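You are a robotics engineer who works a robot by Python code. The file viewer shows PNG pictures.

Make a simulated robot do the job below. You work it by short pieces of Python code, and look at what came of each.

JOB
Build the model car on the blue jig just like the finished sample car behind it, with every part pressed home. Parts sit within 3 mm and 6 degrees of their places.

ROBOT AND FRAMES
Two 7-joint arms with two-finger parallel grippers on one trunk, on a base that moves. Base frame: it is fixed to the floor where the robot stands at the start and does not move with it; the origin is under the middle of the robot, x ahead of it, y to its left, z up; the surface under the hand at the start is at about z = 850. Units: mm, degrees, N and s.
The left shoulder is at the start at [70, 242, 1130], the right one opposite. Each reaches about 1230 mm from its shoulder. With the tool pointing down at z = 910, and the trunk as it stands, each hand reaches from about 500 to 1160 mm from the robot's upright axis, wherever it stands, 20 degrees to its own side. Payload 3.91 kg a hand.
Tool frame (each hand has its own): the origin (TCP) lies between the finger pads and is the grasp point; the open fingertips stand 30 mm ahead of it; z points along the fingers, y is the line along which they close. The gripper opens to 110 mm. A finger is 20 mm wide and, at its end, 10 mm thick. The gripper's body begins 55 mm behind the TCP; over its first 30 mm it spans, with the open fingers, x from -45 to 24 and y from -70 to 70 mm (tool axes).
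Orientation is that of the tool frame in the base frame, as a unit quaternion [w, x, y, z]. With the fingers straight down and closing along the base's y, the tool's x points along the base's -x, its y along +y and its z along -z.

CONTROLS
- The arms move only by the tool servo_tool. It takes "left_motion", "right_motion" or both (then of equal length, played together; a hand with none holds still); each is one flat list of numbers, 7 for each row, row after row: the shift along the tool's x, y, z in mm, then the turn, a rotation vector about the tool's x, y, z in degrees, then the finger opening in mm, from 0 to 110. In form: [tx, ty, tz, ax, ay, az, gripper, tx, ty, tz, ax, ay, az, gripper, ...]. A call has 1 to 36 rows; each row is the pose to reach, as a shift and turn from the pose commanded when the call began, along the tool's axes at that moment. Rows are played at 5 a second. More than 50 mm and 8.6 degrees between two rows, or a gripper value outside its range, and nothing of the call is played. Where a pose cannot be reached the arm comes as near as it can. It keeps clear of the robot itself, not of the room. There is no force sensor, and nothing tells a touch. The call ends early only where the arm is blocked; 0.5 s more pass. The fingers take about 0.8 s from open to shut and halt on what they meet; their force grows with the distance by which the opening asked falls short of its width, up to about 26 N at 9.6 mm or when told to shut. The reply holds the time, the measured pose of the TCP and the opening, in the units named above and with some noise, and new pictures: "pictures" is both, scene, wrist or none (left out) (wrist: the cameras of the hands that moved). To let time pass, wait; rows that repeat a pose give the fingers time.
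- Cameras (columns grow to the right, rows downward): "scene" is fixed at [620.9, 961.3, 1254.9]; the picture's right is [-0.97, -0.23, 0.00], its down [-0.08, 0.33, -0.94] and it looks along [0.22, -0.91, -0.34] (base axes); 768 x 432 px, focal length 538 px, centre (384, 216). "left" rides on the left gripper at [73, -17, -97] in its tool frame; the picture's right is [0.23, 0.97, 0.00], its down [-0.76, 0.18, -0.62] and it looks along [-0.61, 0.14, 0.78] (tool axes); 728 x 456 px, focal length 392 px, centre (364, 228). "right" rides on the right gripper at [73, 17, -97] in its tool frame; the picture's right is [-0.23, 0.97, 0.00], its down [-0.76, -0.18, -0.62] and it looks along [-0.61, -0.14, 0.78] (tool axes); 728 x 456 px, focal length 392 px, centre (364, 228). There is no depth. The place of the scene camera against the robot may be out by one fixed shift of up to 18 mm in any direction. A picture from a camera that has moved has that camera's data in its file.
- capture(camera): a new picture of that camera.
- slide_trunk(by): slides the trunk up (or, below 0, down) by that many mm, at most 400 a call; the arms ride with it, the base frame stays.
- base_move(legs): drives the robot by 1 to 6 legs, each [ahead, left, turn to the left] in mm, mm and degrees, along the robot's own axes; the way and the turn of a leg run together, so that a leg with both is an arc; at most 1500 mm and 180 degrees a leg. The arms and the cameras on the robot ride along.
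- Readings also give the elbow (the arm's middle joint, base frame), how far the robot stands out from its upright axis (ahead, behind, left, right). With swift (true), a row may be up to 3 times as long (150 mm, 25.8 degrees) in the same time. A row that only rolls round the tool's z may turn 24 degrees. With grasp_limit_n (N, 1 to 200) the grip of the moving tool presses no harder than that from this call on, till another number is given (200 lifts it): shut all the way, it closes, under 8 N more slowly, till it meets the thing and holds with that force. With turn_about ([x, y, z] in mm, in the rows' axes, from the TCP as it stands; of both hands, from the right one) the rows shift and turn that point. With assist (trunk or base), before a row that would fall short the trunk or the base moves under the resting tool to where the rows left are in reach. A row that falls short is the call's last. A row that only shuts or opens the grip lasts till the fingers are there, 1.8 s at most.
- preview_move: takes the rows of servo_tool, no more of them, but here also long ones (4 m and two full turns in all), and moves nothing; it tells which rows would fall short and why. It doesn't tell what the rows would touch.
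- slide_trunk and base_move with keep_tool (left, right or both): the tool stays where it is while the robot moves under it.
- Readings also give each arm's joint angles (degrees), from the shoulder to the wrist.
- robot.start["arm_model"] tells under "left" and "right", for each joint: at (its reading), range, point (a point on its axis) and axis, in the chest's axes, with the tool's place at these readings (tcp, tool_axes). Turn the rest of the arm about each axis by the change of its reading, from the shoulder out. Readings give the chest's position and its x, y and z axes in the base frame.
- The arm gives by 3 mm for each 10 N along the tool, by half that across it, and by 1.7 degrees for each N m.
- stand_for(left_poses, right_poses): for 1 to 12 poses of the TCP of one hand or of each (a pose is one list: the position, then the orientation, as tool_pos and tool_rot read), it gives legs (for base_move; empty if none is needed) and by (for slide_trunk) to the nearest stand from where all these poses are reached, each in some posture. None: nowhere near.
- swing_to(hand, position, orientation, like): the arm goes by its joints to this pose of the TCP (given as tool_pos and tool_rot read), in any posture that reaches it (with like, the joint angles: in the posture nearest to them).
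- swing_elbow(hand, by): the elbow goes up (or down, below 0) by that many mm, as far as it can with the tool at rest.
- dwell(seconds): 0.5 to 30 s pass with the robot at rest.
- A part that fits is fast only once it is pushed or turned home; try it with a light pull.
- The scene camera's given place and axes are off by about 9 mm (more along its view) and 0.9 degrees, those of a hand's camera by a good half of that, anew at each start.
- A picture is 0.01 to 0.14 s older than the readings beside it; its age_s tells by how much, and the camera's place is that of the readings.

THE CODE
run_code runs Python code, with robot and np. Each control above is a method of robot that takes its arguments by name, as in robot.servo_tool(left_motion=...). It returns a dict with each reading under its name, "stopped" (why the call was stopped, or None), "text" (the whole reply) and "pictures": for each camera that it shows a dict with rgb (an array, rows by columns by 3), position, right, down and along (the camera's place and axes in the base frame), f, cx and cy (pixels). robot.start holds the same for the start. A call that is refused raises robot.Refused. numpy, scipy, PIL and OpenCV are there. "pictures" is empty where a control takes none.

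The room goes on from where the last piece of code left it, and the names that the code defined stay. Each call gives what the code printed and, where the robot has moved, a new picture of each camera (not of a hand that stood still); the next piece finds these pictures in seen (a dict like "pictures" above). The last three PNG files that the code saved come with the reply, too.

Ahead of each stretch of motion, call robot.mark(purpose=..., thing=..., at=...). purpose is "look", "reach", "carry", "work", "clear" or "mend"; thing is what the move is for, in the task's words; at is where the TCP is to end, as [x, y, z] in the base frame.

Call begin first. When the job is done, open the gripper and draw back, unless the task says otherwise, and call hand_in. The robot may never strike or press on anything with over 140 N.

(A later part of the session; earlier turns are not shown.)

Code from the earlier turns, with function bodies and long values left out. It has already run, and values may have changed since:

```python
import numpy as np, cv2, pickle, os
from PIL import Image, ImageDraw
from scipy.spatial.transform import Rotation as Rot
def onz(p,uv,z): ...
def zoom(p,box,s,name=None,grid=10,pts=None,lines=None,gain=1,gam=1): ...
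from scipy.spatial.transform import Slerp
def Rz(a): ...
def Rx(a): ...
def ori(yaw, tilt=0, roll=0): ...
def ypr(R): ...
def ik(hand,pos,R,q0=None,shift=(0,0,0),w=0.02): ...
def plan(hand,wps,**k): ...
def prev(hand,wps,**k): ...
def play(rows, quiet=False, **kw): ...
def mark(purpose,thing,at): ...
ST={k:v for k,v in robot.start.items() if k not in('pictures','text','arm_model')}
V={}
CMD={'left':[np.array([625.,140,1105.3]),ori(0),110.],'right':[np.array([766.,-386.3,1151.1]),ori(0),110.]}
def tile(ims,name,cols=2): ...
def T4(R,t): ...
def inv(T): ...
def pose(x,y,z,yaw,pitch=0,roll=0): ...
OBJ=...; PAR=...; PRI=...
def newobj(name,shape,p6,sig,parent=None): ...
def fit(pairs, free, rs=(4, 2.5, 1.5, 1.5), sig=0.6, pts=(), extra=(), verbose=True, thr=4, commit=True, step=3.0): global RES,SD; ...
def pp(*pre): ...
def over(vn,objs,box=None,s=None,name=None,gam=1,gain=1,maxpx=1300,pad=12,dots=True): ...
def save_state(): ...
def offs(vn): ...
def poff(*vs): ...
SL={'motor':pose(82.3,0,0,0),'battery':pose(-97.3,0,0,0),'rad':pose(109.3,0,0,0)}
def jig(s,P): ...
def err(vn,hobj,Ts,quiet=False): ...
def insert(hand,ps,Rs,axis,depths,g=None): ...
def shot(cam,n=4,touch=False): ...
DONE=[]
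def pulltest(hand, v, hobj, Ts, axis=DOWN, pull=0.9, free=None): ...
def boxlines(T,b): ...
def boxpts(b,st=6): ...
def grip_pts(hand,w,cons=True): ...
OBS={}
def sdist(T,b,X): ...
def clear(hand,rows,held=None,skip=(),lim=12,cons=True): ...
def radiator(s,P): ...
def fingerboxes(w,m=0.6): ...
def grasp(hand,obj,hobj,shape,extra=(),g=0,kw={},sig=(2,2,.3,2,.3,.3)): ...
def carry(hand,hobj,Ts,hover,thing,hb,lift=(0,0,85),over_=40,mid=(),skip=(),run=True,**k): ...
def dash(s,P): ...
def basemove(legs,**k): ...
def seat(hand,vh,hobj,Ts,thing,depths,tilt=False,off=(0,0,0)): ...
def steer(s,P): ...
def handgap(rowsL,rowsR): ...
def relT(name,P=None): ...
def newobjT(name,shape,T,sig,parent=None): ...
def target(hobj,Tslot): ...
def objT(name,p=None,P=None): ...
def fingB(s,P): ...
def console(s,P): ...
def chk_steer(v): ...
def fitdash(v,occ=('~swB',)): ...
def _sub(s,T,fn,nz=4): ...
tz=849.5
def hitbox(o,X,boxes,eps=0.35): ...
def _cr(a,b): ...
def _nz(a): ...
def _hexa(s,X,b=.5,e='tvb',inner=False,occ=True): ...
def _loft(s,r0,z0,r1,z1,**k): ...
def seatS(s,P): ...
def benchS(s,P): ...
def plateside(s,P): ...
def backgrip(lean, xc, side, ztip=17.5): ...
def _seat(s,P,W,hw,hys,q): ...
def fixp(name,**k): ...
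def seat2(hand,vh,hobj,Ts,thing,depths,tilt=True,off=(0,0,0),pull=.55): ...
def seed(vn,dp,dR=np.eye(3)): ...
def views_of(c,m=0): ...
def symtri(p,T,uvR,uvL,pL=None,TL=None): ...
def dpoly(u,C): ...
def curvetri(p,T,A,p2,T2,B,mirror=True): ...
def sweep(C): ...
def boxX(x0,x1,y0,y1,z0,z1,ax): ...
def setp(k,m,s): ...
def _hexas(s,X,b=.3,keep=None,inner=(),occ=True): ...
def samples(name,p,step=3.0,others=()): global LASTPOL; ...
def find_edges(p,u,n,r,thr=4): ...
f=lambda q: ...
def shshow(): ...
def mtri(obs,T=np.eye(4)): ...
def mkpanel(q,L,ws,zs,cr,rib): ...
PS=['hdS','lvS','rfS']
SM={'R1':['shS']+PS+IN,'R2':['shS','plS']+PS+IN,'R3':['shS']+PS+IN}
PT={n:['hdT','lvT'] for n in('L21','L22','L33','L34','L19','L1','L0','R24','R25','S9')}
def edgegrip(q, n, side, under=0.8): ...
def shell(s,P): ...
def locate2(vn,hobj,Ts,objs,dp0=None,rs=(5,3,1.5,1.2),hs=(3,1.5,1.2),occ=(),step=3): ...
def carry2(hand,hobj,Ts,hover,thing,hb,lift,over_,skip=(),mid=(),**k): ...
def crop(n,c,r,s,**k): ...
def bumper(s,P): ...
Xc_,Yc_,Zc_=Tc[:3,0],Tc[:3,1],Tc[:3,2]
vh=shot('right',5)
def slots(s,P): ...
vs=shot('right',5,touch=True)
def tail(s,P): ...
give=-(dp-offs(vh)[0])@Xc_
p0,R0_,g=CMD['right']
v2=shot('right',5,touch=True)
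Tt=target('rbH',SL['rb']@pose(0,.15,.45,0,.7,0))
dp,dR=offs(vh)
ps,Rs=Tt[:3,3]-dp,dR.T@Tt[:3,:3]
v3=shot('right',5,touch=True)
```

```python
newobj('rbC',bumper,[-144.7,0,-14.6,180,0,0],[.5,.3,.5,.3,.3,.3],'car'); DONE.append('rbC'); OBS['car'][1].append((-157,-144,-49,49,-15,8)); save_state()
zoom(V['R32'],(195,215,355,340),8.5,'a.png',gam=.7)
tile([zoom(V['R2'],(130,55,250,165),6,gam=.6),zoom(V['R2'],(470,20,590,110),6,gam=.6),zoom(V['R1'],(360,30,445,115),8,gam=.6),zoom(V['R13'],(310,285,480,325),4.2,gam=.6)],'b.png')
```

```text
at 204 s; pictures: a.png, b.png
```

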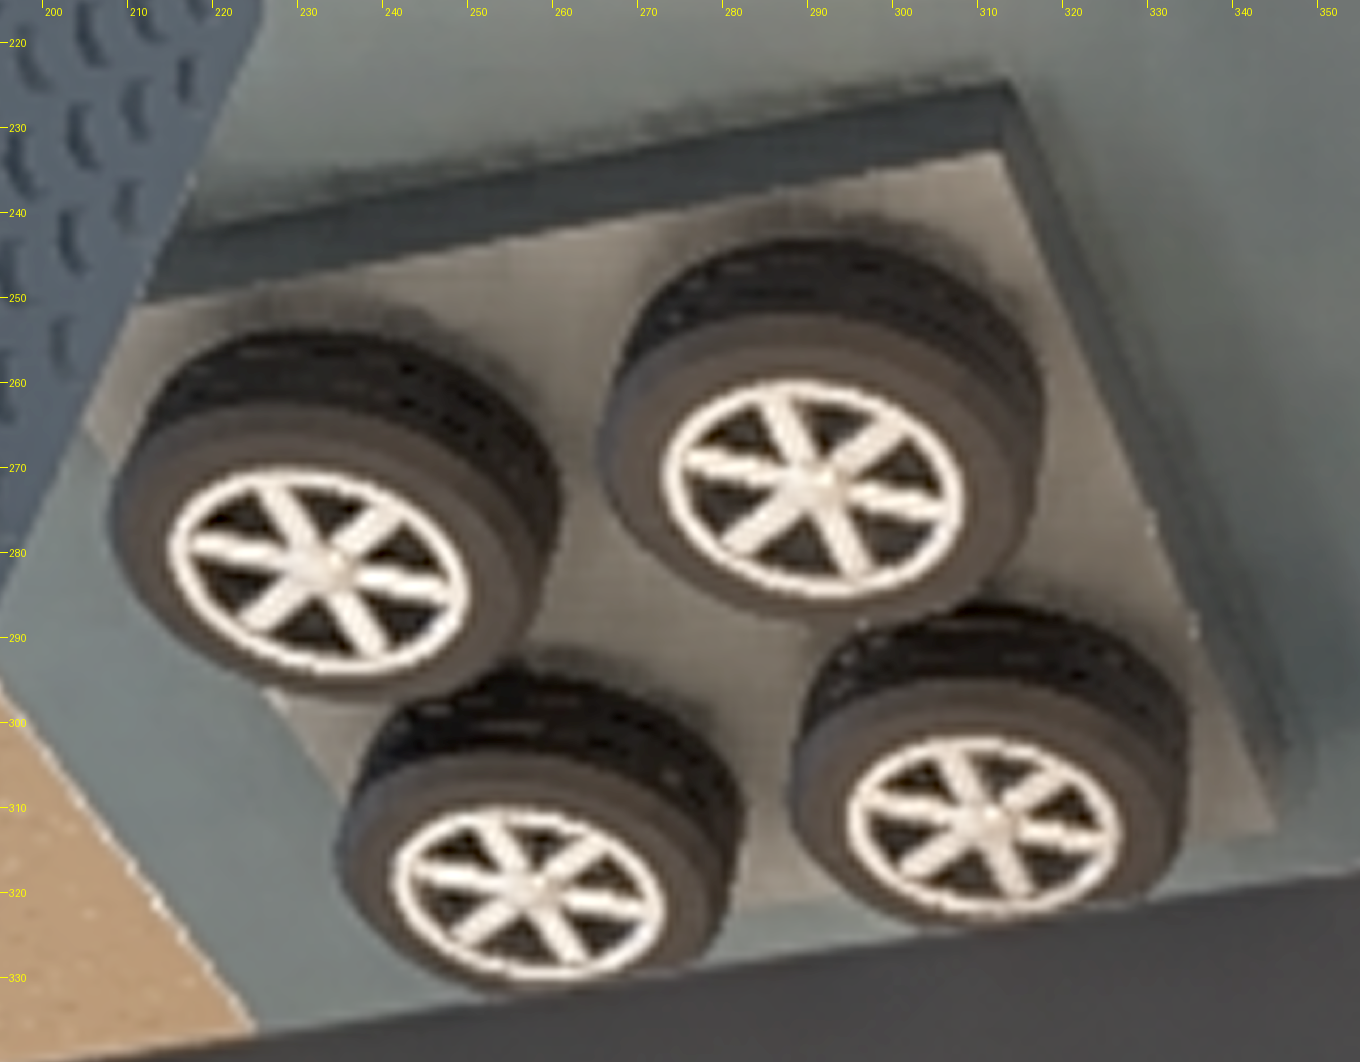

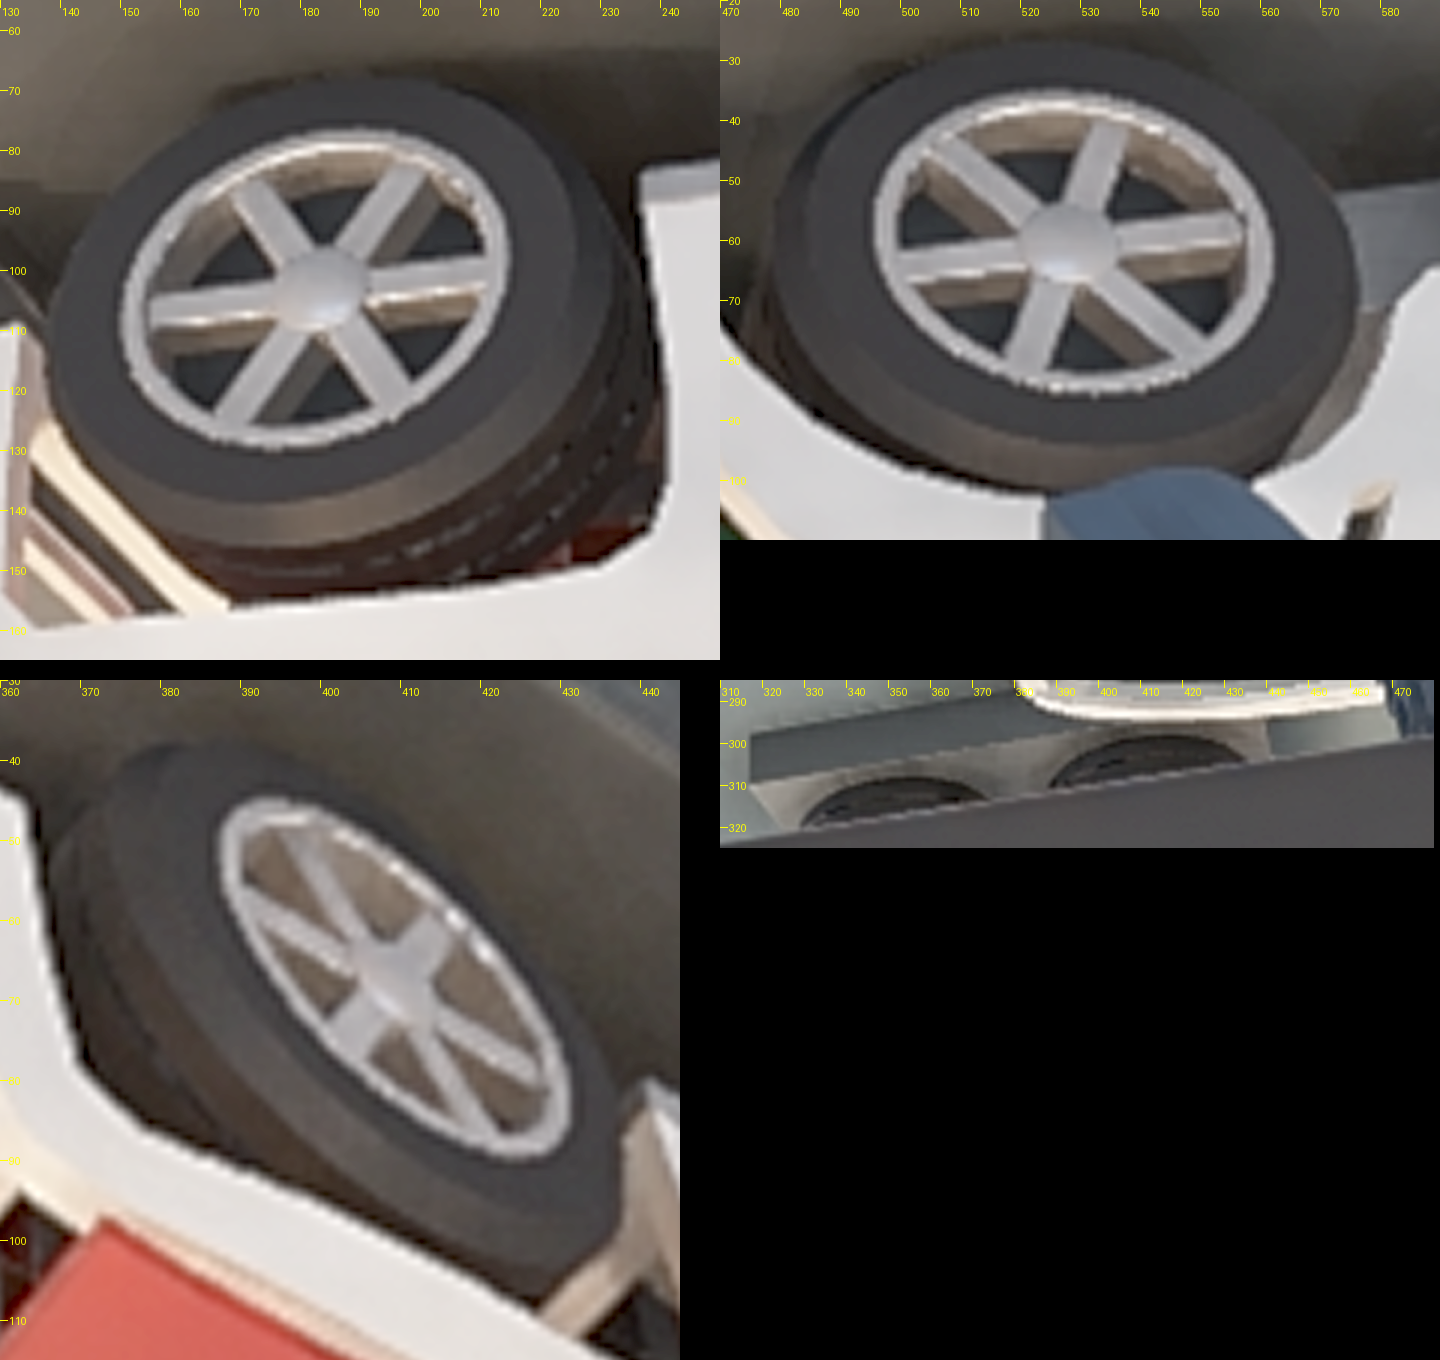

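```python
for k,m,s in [('R',26.5,1),('rs',22.8,1),('ch',3.5,1),('W',17,1.5),('ro',17,.7),('ri',15,.7),('zr',.3,.5),('sw',2,.4),('ar',2.5,.2),('al',12,2)]: setp('wh.'+k,m,s)
_A=np.arange(48)*2*np.pi/48; _U=np.stack([np.cos(_A),np.sin(_A),0*_A],1); _Tn=np.stack([-np.sin(_A),np.cos(_A),0*_A],1); _Z=np.array([0,0,1.])
def wheel(s,P):
    q=lambda k:P['wh.'+k]; c=np.array(s.cam); R,rs,ch,W=q('R'),q('rs'),q('ch'),q('W')
    pr=np.array([(0,0),(rs,0),(R,-ch),(R,-W+ch),(rs,-W),(0,-W)]); d=pr[1:]-pr[:-1]; n=np.stack([-d[:,1],d[:,0]],1); n/=np.linalg.norm(n,axis=1,keepdims=True)
    def ring(r,z,lab):
        X=_U*r+_Z*z; s.S+=np.stack([X-.4*_Tn,X+.4*_Tn],1).tolist(); s.lab+=lab
    for i in range(1,5):
        w=c-(_U*pr[i,0]+_Z*pr[i,1]); wr=(w*_U).sum(1); f=[(wr*n[j,0]+w[:,2]*n[j,1])>0 for j in(i-1,i)]
        ring(pr[i,0],pr[i,1],['o' if a!=b else 'x' for a,b in zip(*f)])
    cr=(c*_U).sum(1); front=c[2]>15
    ring(q('ro'),q('zr'),['o' if front else 'x']*48)
    ring(q('ri'),q('zr'),['o' if front and k%8 in(3,4,5) and cr[k]>10 else 'x' for k in range(48)])
    for k in range(0,48,8):
        for sg in(1,-1):
            o=_Tn[k]*sg*q('sw')+_Z*q('zr'); s.line(tuple(o+_U[k]*6),tuple(o+_U[k]*14),'' if front and sg*(c@_Tn[k])<6 else 'x')
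    if P is PAR:
        U=_U[::3]; N=np.concatenate([U*n[j,0]+_Z*n[j,1] for j in(1,2,3)]+[[_Z],[-_Z]]); dd=np.concatenate([np.full(16,n[j]@pr[j]-.3) for j in(1,2,3)]+[[0],[W]]); s.occ.append(('H',N,dd))
def wslot(x,side,y=55.3): return T4(Rx(-90*side),np.array([x,side*y,3.9]))
for o,x in(('wfS',90.02),('wrS',-93.74)):
    newobjT(o,wheel,wslot(x,-1),[.3,2,.4,.01,3,.01],'sam'); OBJ[o]['fat']=0
p=V['R32']; WP={}
for o,uv in(('w1T',(291,272.5)),('w2T',(232.7,282)),('w3T',(311,312)),('w4T',(257.3,320))):
    X=onz(p,uv,tz+30); newobj(o,wheel,[X[0],X[1],tz+30,-14,0,0],[3,3,3,10,.05,.05]); OBJ[o]['fat']=0; print(o,np.round(X,1))
print(np.round(onz(p,(313.5,224.5),tz),1),[np.round(onz(p,(312.7,232.7),tz+h),1) for h in(10,12,14)],np.round(onz(p,(345,313),tz+12),1))
WT=['w1T','w2T','w3T','w4T']
fit({'R2':['wfS','wrS','~shS'],'R1':['wfS','~shS']},['wfS.','wrS.','wh.'],rs=(3,2,1.5,1.2),thr=3); pp('wfS.','wrS.','wh.')
tile([over('R2',['wfS','~shS'],(130,55,250,165),s=6,gam=.6),over('R2',['wrS','~shS'],(470,20,590,110),s=6,gam=.6),over('R1',['wfS','~shS'],(360,30,445,115),s=8,gam=.6),over('R32',WT,(195,225,345,340),s=4.8,gam=.7)],'a.png')
```

```text
w1T [ 594.  -389.   879.5]
w2T [ 534.1 -373.3  879.5]
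w3T [ 579.  -448.9  879.5]
w4T [ 518.9 -433.4  879.5]
[ 630.3 -366.8  849.5] [array([ 629.4, -368.8,  859.5]), array([ 630.4, -367.5,  861.5]), array([ 631.5, -366.2,  863.5])] [ 599.2 -486.1  861.5]
R2/wfS 113/122 0.12 | R2/wrS 103/103 0.11 | R1/wfS 92/97 0.23
wfS. x=89.68(0.05) y=-56.06(0.30) z=4.92(0.08) a=0.00(0.01) b=-0.08(0.53) c=-0.00(0.01)
wrS. x=-94.01(0.17) y=-55.56(0.40) z=4.57(0.26) a=0.00(0.01) b=0.13(0.59) c=-0.00(0.01)
wh. R=25.41(0.13) rs=23.12(0.36) ch=2.66(0.40) W=17.98(0.59) ro=17.14(0.04) ri=15.05(0.09) zr=0.02(0.29) sw=0.89(0.08) ar=2.50(0.20) al=12.00(2.00)
at 204 s; pictures: a.png
```

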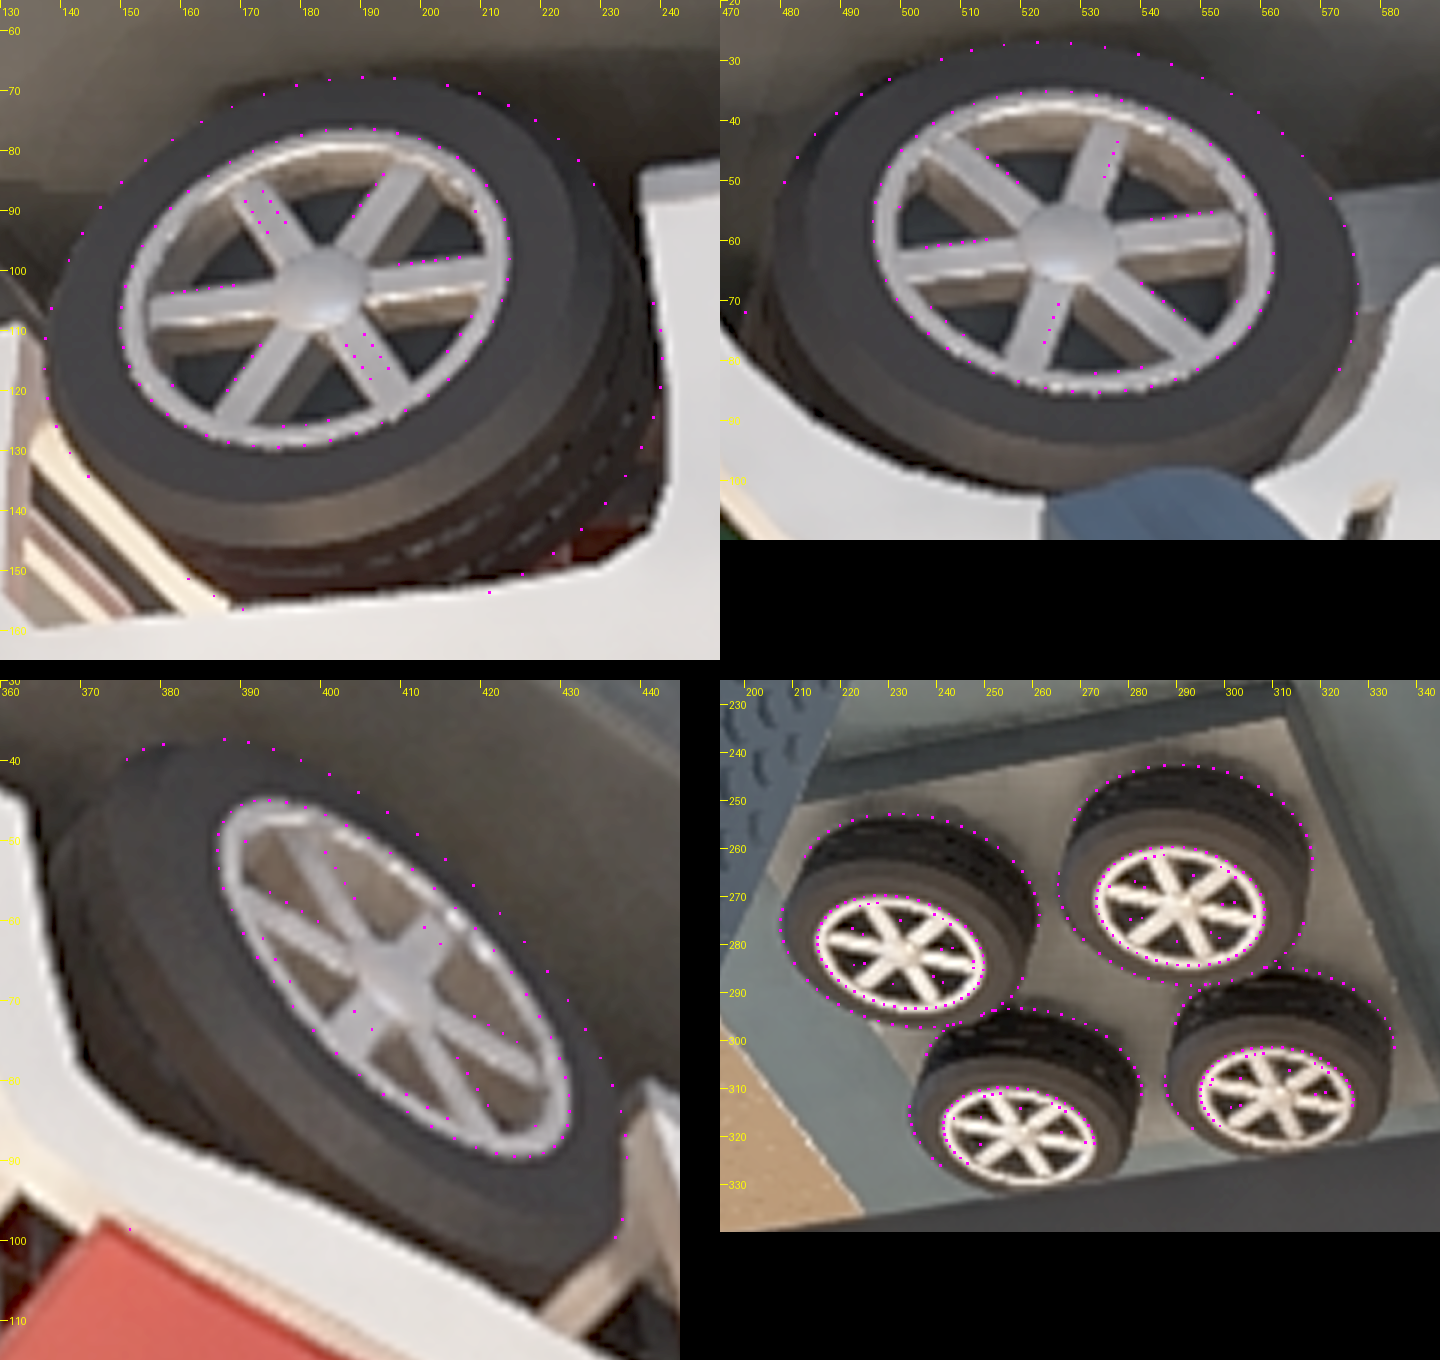

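```python
setp('wh.sw',1.8,.1)
for o in WT: fixp(o,a=(16,5),z=(tz+30,1))
fit({'R32':WT},[o+'.' for o in WT],rs=(2,1.5,1.2),thr=3); pp(*[o+'.' for o in WT])
def wgrip(dG,a=45):
    # tool pose in the wheel frame (x = closing axis, z = outward); camera on the wheel's outer side
    R=ori(-90,-a); return T4(R,np.array([0,0,-dG])-R@np.array([-10,0,30.]))
GW=wgrip(6.2)
def wpose(side,x,y=55.7,z=3.9):
    # wheel frame at a hub such that the tool comes from above
    for r in(0,180):
        T=objT('car')@T4(Rx(-90*side)@Rz(r),np.array([x,side*y,z]))
        if (T@GW)[2,2]<0: return inv(objT('car'))@T
def wpick(o,yaw):
    return min([objT(o)@pose(0,0,0,60*k) for k in range(6)],key=lambda T:abs((ypr((T@GW)[:3,:3])[0]-yaw+180)%360-180))
SL['wFL']=wpose(1,90.02); SL['wRL']=wpose(1,-93.74); SL['wFR']=wpose(-1,90.02); SL['wRR']=wpose(-1,-93.74)
q0=np.array(ST['right_joint angles'])
for sh in(0,-120):
  print('base',sh)
  for o in WT:
    for yaw in(-134,-74):
        T=wpick(o,yaw)@GW; q,e,pts=ik('right',T[:3,3],T[:3,:3],[90,70,-92,120,-90,70,0],shift=(sh,0,0)); print(o,np.round(ypr(T[:3,:3])),np.round(q),round(e,1),np.round(pts[3]))
  for k in('wFL','wRL','wFR','wRR'):
    T=objT('car')@SL[k]@pose(0,0,12,0)@GW; q,e,pts=ik('right',T[:3,3],T[:3,:3],[90,30,-92,110,-90,90,90 if k[2]=='L' else -80],shift=(sh,0,0)); print(k,np.round(T[:3,3]),np.round(ypr(T[:3,:3])),np.round(q),round(e,1),np.round(pts[3]),np.round(pts[5]))
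print({k:ST[k] for k in ST if 'stand' in k or 'out' in k or 'elbow' in k or 'chest p' in k})
```

```text
R32/w1T 109/111 0.17 | R32/w2T 111/111 0.21 | R32/w3T 67/67 0.22 | R32/w4T 71/72 0.24
w1T. x=593.89(0.46) y=-389.00(0.50) z=880.00(0.66) a=15.81(1.77) b=0.00(0.05) c=-0.00(0.05)
w2T. x=533.43(0.61) y=-374.10(0.47) z=879.37(0.66) a=15.50(1.77) b=0.00(0.05) c=-0.00(0.05)
w3T. x=578.23(0.61) y=-449.62(0.74) z=879.34(0.81) a=15.53(2.52) b=0.00(0.05) c=-0.00(0.05)
w4T. x=518.15(0.76) y=-434.12(0.69) z=879.32(0.80) a=14.78(2.33) b=0.00(0.05) c=-0.00(0.05)
base 0
w1T [-134.  -45.    0.] [  88.  107. -104.  143.  -92.   36.  -15.] 0.0 [  69. -762. 1134.]
w1T [-74. -45.  -0.] [  88.   93. -100.  127.  -51.   70.  -84.] 0.0 [ 200. -776. 1133.]
w2T [-134.  -45.    0.] [  86.  112. -104.  144.  -81.   35.  -28.] 40.7 [  25. -749. 1142.]
w2T [-75. -45.  -0.] [  91.   99. -104.  134.  -54.   69.  -82.] 0.0 [ 146. -774. 1130.]
w3T [-134.  -45.    0.] [  93.  114. -106.  140.  -80.   40.  -30.] 0.0 [   9. -743. 1119.]
w3T [-74. -45.  -0.] [  92.   98. -103.  124.  -51.   76.  -89.] 0.0 [ 153. -775. 1130.]
w4T [-135.  -45.    0.] [  92.  121. -107.  144.  -79.   41.  -34.] 11.6 [ -53. -716. 1118.]
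w4T [-75. -45.  -0.] [  95.  105. -107.  131.  -53.   76.  -87.] 0.0 [  91. -766. 1119.]
wFL [ 764. -122.  919.] [166.  45.   0.] [ 81.  43. -86. 104. -53. 100.  79.] 0.0 [ 614. -573. 1071.] [ 886. -153. 1060.]
wRL [808.  57. 919.] [166.  45.   0.] [ 79.  24. -83.  91. -55.  99.  85.] 0.0 [ 697. -417. 1044.] [ 930.   25. 1060.]
wFR [589. -78. 919.] [-14.  45.  -0.] [ 101.   25. -112.  144. -126.  106.  -44.] 58.4 [ 695. -429. 1216.] [ 499.    2. 1052.]
wRR [634. 100. 919.] [-14.  45.  -0.] [  94.   10. -103.  133. -127.  111.  -45.] 0.0 [ 733. -292. 1168.] [ 495.  134. 1059.]
base -120
w1T [-134.  -45.    0.] [ 86.  93. -99. 132. -90.  36. -11.] 0.0 [  79. -776. 1134.]
w1T [-74. -45.  -0.] [ 79.  82. -89. 114. -50.  72. -84.] 0.0 [ 190. -764. 1118.]
w2T [-134.  -45.    0.] [  87.   99. -101.  139.  -95.   35.   -7.] 0.0 [  29. -774. 1135.]
w2T [-75. -45.  -0.] [ 83.  87. -94. 122. -51.  69. -82.] 0.0 [ 144. -772. 1128.]
w3T [-134.  -45.    0.] [  89.   99. -101.  129.  -80.   37.  -24.] 0.0 [  26. -774. 1133.]
w3T [-74. -45.  -0.] [ 82.  86. -93. 111. -48.  76. -90.] 0.0 [ 151. -771. 1127.]
w4T [-135.  -45.    0.] [  90.  105. -103.  136.  -84.   37.  -21.] 0.0 [ -31. -766. 1132.]
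w4T [-75. -45.  -0.] [ 87.  91. -98. 119. -49.  73. -88.] 0.0 [  98. -776. 1133.]
wFL [ 764. -122.  919.] [166.  45.   0.] [ 81.  35. -83.  85. -56. 108.  71.] 0.0 [ 536. -511. 1064.] [ 886. -153. 1060.]
wRL [808.  57. 919.] [166.  45.   0.] [ 80.  16. -81.  70. -58. 108.  75.] 0.0 [ 598. -349. 1048.] [ 930.   25. 1060.]
wFR [589. -78. 919.] [-14.  45.  -0.] [  93.   37. -104.  140. -138.  102.  -63.] 0.0 [ 530. -530. 1150.] [ 451.  -44. 1059.]
wRR [634. 100. 919.] [-14.  45.  -0.] [  95.   15. -104.  123. -131.  101.  -58.] 0.0 [ 605. -340. 1176.] [ 495.  134. 1059.]
{'left_elbow': [503.5, 683.4, 1128.2], 'right_elbow': [721.6, -363.2, 1146.2], 'stands out': [869.0, 270.0, 775.0, 429.0], 'chest position': [135.8, 6.7, 1133.8], "right joints allow a turn about the tool's z of": [150.0, -180.0], "left joints allow a turn about the tool's z of": [200.0, -140.0]}
at 204 s; pictures: none, as the robot has not moved
```

```python
OBS['tray']=(pose(556,-411.5,tz,-14.3),[(-61,61,-61,61,0,31)])
p0,R0,g=CMD['right']; dp,dR=offs(v3); f_,fR=offs(vh); pn=p0+(dp-f_); Rn=dR@fR.T@R0
mark('clear','rear bumper',pn-Xc_*20+[0,0,60])
Rm=Slerp([0,1],Rot.from_matrix([R0,Rn]))(.5).as_matrix()
play({'right':[((p0+pn)/2,Rm,g),(pn+Xc_*.3,Rn,g),(pn+Xc_*.3,Rn,110)]},quiet=True)
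T=wpick('w1T',-134)@GW; pw=T[:3,3]+[120,0,70]; Rw=T[:3,:3]
w=[(pn-Xc_*18+[0,0,25],Rn,110,25),(pn-Xc_*22+[0,0,140],Rn,90),(np.array([690,-170,1075.]),ori(-120,-22),64),(pw,Rw,60)]
pv=prev('right',w,blend=30); print(pv); rows=plan('right',w,blend=30)
c=clear('right',rows[1:],lim=25,cons=False); print(min(handgap([tuple(CMD['left'])]*40,rows)))
assert 'every' in pv[1] and all(x[0]>3 for x in c.values())
mark('reach','wheel',T[:3,3]); play({'right':rows})
vw=shot('right',5); s10=shot('scene',6)
```

```text
(18, 'every row is in reach')
clearance (17 rows): {('fingers', 'car'): (18.8, 0)}
72.7
right at [ 701.7 -396.6  972. ] ypr [-134.8   -44.7    -0.27] w 60.2 | meas-cmd [-2.33  2.54 -0.08] [-0.08  0.34 -0.42] q [79.0, 93.8, -82.2, 133.7, -86.0, 42.3, -8.2]
at 210 s; pictures: scene, right
```

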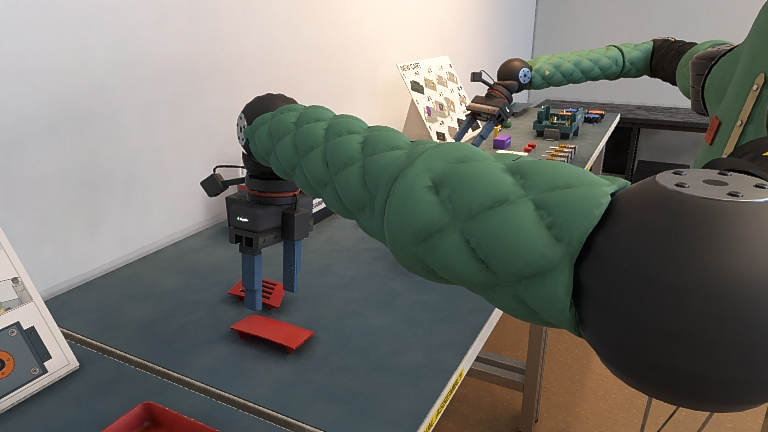

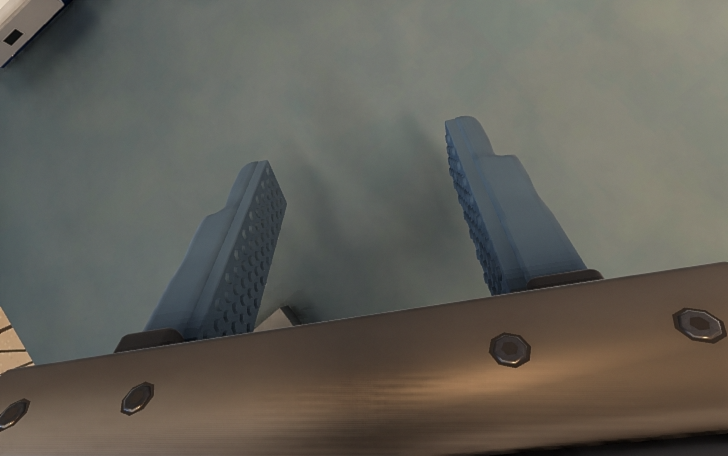

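```python
import inspect
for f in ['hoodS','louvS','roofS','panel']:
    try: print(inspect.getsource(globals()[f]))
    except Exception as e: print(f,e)
print([ (k,round(v,2)) for k,v in PAR.items() if k[:3] in ('hd.','lv.','rf.')])
print([ (k,PRI[k]) for k in PAR if k[:3] in ('hd.','lv.','rf.')])
for o in ['hdT','lvT','hdS','lvS','rfS']:
    if o in OBJ: print(o,{k:v for k,v in OBJ[o].items() if k!='shape'}); pp(o+'.')
print(list(OBJ.keys()))
print(PT,SM,PS)
over('L59',['hdT'],name='a.png')
Image.fromarray(V['L59']['rgb'].astype(np.uint8)).save('b.png')
```

```text
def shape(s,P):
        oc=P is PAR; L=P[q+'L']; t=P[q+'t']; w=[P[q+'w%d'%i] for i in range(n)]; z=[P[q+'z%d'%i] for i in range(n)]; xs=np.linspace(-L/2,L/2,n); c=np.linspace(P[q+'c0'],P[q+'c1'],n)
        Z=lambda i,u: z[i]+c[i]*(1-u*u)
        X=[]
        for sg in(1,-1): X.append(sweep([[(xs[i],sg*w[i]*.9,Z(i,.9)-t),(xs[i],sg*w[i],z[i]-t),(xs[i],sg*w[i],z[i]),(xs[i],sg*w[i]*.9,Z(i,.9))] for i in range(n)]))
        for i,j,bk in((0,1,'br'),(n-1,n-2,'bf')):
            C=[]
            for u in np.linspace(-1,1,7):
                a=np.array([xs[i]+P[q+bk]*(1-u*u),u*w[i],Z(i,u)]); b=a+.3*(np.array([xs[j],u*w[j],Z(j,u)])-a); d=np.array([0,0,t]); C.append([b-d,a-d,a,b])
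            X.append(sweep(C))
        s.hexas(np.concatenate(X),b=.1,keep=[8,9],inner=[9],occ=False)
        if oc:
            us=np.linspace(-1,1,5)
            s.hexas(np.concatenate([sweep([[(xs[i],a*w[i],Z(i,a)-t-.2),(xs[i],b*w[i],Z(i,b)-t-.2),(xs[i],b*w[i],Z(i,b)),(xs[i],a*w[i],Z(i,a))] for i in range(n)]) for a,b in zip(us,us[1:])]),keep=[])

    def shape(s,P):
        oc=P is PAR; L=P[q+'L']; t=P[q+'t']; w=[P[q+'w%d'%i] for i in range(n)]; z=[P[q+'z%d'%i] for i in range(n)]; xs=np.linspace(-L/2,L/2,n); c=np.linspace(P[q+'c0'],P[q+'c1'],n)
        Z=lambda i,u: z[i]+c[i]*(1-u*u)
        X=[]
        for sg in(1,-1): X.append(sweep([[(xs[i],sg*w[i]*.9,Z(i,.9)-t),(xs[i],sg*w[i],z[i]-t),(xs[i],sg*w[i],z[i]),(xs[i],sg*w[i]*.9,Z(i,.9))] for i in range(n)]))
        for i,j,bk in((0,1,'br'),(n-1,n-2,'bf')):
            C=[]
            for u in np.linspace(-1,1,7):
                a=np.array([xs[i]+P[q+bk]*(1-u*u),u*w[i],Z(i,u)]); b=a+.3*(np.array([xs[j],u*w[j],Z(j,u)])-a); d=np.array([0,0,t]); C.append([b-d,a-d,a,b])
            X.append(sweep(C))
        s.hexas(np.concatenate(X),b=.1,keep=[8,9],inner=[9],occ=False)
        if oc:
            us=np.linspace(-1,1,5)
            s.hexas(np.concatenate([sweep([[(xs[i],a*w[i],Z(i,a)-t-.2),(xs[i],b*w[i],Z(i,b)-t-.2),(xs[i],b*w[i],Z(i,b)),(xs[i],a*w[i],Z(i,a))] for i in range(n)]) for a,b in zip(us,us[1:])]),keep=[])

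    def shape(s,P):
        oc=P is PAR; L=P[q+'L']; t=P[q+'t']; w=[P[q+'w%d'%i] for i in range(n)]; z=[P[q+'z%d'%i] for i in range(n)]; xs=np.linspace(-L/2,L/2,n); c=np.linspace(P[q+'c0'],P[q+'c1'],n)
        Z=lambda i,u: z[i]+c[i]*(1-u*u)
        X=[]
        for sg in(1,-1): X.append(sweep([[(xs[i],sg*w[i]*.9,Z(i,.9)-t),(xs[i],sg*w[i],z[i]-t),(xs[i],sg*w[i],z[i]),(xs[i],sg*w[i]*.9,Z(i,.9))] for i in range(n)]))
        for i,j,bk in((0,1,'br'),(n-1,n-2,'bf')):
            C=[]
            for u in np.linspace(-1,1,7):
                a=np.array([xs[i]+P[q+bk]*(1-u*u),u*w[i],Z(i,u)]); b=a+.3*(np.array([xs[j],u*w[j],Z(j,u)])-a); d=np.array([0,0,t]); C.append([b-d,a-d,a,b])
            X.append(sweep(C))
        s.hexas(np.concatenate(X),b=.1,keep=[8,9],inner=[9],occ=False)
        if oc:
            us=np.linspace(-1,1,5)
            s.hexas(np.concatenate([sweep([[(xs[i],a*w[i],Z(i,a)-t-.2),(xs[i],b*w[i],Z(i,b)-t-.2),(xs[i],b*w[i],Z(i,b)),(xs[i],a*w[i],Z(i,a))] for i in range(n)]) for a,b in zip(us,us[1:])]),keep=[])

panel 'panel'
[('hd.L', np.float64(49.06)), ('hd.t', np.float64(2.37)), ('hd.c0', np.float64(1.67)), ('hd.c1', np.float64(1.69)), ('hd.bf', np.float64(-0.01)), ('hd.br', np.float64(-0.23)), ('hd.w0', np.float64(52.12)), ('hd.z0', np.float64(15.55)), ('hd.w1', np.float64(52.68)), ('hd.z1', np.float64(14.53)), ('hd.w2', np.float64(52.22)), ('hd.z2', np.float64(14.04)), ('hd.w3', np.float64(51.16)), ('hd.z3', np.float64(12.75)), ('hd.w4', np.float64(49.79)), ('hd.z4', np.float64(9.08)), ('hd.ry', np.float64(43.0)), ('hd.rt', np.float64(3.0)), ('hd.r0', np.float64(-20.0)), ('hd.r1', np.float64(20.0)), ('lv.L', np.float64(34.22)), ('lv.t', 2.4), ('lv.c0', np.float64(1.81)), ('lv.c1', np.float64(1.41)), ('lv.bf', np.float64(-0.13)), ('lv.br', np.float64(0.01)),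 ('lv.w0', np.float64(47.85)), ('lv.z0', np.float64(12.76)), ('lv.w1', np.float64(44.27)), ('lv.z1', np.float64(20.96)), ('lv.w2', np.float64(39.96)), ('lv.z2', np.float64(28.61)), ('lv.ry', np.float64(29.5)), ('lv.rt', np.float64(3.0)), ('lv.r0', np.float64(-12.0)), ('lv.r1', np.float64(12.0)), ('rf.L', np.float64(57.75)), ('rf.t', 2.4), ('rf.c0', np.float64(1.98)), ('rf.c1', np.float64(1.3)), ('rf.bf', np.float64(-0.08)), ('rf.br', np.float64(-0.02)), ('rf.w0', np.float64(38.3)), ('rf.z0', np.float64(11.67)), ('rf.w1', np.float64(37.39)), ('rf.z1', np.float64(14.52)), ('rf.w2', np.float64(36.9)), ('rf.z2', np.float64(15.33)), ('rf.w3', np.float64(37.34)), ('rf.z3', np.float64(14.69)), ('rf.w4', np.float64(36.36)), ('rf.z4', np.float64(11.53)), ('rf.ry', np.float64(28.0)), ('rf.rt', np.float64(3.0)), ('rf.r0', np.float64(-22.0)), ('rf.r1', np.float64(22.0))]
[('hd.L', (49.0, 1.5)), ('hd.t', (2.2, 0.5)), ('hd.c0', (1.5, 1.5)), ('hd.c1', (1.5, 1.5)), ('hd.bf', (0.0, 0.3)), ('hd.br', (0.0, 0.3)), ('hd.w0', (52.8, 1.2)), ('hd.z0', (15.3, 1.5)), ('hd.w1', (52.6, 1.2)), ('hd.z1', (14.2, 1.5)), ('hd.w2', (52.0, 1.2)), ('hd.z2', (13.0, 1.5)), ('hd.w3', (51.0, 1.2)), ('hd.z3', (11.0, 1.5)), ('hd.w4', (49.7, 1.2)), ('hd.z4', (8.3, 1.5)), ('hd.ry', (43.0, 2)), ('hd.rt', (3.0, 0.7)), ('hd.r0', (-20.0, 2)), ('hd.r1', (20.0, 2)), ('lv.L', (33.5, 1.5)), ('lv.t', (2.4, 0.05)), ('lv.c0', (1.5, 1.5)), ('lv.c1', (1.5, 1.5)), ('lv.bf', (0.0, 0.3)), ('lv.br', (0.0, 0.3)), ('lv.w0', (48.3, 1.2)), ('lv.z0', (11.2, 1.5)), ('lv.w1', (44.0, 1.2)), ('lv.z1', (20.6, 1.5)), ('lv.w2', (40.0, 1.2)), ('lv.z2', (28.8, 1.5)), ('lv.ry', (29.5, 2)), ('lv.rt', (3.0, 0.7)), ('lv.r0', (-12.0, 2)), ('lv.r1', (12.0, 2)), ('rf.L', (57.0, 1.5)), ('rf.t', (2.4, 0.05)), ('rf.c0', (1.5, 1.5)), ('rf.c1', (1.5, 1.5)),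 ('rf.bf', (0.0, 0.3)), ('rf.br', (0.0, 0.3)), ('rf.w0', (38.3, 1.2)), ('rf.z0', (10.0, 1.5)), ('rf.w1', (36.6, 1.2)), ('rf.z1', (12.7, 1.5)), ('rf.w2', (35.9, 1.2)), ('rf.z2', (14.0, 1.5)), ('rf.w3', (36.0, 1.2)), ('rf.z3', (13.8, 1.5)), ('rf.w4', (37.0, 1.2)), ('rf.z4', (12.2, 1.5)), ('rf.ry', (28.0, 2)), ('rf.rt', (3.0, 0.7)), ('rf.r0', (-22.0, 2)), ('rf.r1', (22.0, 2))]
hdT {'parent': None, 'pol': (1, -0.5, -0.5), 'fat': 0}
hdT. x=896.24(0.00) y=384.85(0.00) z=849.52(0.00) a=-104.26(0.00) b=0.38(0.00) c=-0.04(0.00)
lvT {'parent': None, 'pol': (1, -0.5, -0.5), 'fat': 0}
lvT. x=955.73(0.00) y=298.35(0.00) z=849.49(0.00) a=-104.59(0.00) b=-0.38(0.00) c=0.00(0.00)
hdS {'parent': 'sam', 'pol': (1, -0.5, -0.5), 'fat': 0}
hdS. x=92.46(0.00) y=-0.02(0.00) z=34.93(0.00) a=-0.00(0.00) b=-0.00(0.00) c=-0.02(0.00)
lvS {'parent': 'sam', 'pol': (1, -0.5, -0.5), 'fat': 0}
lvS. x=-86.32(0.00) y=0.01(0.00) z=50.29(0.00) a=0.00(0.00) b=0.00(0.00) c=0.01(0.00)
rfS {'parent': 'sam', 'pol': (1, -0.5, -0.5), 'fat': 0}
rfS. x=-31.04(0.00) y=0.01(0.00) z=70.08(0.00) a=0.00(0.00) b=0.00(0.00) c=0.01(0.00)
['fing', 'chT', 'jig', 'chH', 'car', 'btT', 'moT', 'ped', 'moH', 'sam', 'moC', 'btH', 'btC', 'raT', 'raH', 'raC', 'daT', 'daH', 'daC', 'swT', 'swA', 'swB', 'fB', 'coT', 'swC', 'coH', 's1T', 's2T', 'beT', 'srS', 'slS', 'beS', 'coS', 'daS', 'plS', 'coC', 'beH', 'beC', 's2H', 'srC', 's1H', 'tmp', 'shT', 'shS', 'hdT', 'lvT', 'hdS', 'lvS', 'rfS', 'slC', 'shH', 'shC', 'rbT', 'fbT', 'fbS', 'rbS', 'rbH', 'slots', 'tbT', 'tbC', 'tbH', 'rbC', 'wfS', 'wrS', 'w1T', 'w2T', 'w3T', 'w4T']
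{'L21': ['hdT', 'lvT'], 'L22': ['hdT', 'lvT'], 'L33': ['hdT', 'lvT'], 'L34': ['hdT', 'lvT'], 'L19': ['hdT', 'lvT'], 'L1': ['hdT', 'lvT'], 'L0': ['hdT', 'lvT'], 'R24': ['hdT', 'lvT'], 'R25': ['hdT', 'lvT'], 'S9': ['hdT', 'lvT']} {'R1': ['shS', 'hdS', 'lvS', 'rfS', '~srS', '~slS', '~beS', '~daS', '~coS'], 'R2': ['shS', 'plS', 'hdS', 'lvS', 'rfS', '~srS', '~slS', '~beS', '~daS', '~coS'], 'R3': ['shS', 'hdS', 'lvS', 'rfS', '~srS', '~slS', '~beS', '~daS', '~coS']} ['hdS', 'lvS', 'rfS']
at 210 s; pictures: a.png, b.png
```

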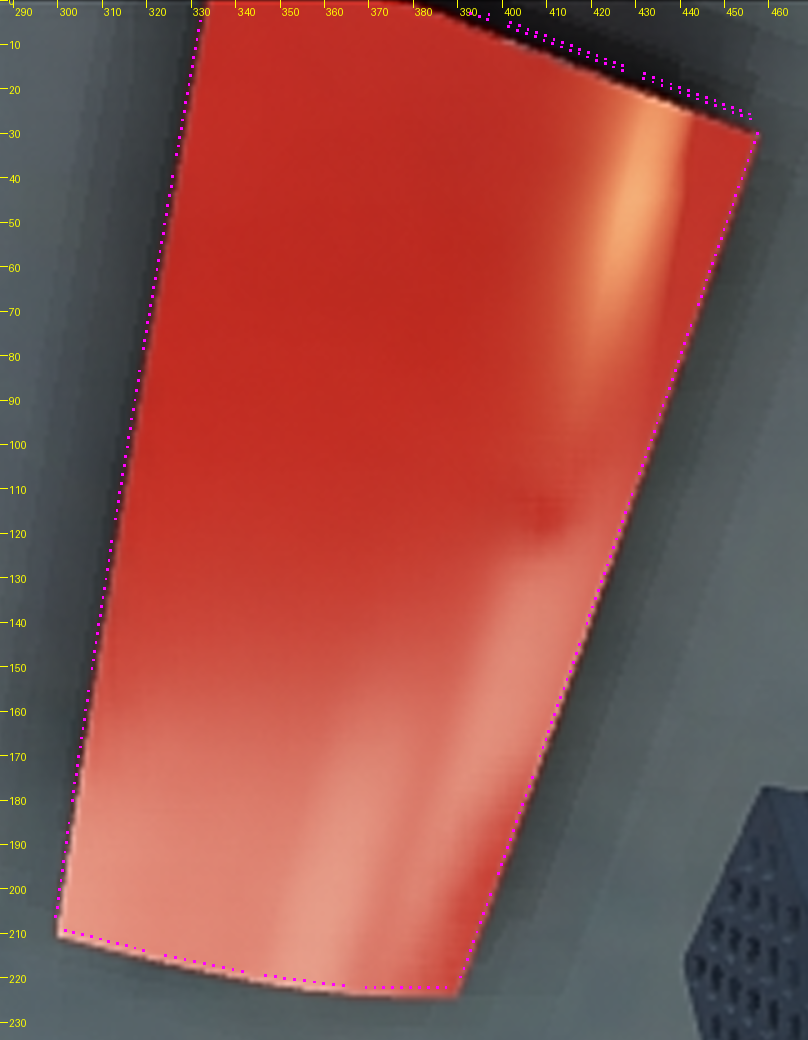

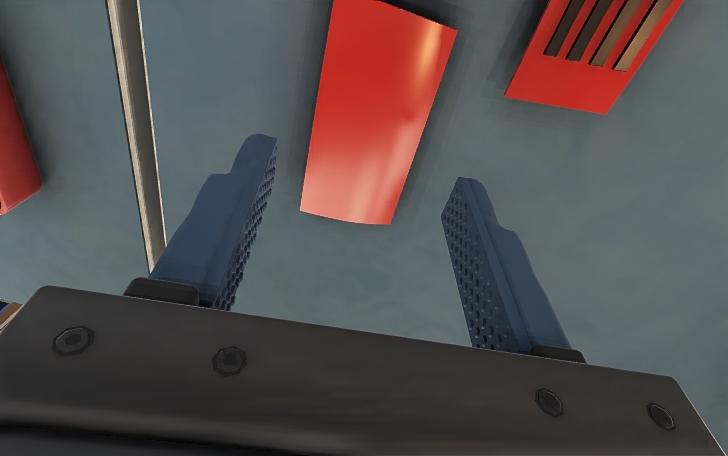

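```python
PT['L59']=['hdT','lvT']
fit({'L59':['hdT','lvT']},['v_L59.'],rs=(4,2.5,1.5)); poff('L59')
allv=dict(PT); allv.update(SM)
fr=['hdT.','lvT.','hdS.','lvS.','rfS.']+['hd.L','hd.w','hd.z','hd.c','lv.L','lv.w','lv.z','lv.c','rf.L','rf.w','rf.z','rf.c']+['v_%s.'%v for v in PT]
fit(allv,fr,rs=(2,1.5,1.2))
pp('hd.','lv.','rf.','hdT.','lvT.','hdS.','lvS.','rfS.'); poff('L59')
over('L59',['hdT','lvT'],name='a.png')
over('R2',['hdS','lvS','rfS'],name='b.png')
over('L34',['hdT','lvT'],name='c.png')
```

```text
L59/hdT 187/188 0.14 | L59/lvT 125/136 0.22
L59 true-cmd [-0.88  1.8  -0.03] [-0.23 -0.26 -0.3 ]
L21/hdT 250/250 0.22 | L21/lvT 123/123 0.14 | L22/hdT 218/263 0.10 | L22/lvT 132/132 0.16 | L33/hdT 105/105 0.19 | L33/lvT 143/186 0.12 | L34/hdT 60/60 0.13 | L34/lvT 121/161 0.16 | L19/hdT 38/38 0.10 | L19/lvT 126/126 0.12 | L1/hdT 76/76 0.16 | L1/lvT 35/49 0.41 | L0/hdT 33/36 0.15 | L0/lvT 23/25 0.38 | R24/hdT 126/138 0.12 | R24/lvT 56/66 0.32 | R25/hdT 171/171 0.16 | R25/lvT 94/132 0.16 | S9/hdT 44/50 0.52 | S9/lvT 34/36 0.61 | L59/hdT 188/190 0.11 | L59/lvT 114/136 0.12 | R1/shS 481/565 0.19 | R1/hdS 153/166 0.26 | R1/lvS 26/28 0.17 | R1/rfS 67/93 0.73 | R2/shS 548/634 0.19 | R2/plS 42/42 0.05 | R2/hdS 96/101 0.26 | R2/lvS 52/60 0.58 | R2/rfS 96/107 0.45 | R3/shS 397/410 0.15 | R3/hdS 207/212 0.31 | R3/lvS 47/80 0.12 | R3/rfS 98/102 0.07
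hd. L=49.07(0.04) t=2.37(0.00) c0=1.67(0.00) c1=1.69(0.00) bf=-0.01(0.00) br=-0.23(0.00) w0=52.12(0.00) z0=15.55(0.00) w1=52.68(0.00) z1=14.53(0.00) w2=52.22(0.00) z2=14.04(0.00) w3=51.16(0.00) z3=12.75(0.00) w4=49.79(0.00) z4=9.08(0.00) ry=43.00(0.00) rt=3.00(0.00) r0=-20.00(0.00) r1=20.00(0.00)
lv. L=34.19(0.06) t=2.40(0.00) c0=1.81(0.00) c1=1.41(0.00) bf=-0.13(0.00) br=0.01(0.00) w0=47.85(0.00) z0=12.76(0.00) w1=44.27(0.00) z1=20.96(0.00) w2=39.96(0.00) z2=28.61(0.00) ry=29.50(0.00) rt=3.00(0.00) r0=-12.00(0.00) r1=12.00(0.00)
rf. L=56.86(0.06) t=2.40(0.00) c0=1.98(0.00) c1=1.30(0.00) bf=-0.08(0.00) br=-0.02(0.00) w0=38.30(0.00) z0=11.67(0.00) w1=37.39(0.00) z1=14.52(0.00) w2=36.90(0.00) z2=15.33(0.00) w3=37.34(0.00) z3=14.69(0.00) w4=36.36(0.00) z4=11.53(0.00) ry=28.00(0.00) rt=3.00(0.00) r0=-22.00(0.00) r1=22.00(0.00)
hdT. x=895.57(0.18) y=385.14(0.18) z=849.73(0.08) a=-104.24(0.05) b=0.41(0.08) c=-0.04(0.04)
lvT. x=955.33(0.18) y=298.58(0.18) z=849.20(0.07) a=-104.56(0.05) b=-0.31(0.10) c=0.02(0.04)
hdS. x=92.40(0.03) y=-0.00(0.03) z=34.97(0.04) a=-0.00(0.02) b=0.00(0.02) c=-0.02(0.02)
lvS. x=-86.20(0.12) y=0.01(0.05) z=49.59(0.11) a=0.00(0.02) b=0.00(0.02) c=0.00(0.02)
rfS. x=-31.19(0.04) y=-0.00(0.05) z=69.49(0.06) a=-0.00(0.02) b=0.00(0.02) c=0.00(0.02)
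L59 true-cmd [-1.32  1.88  0.11] [-0.1  -0.15 -0.23]
at 210 s; pictures: a.png, b.png, c.png
```

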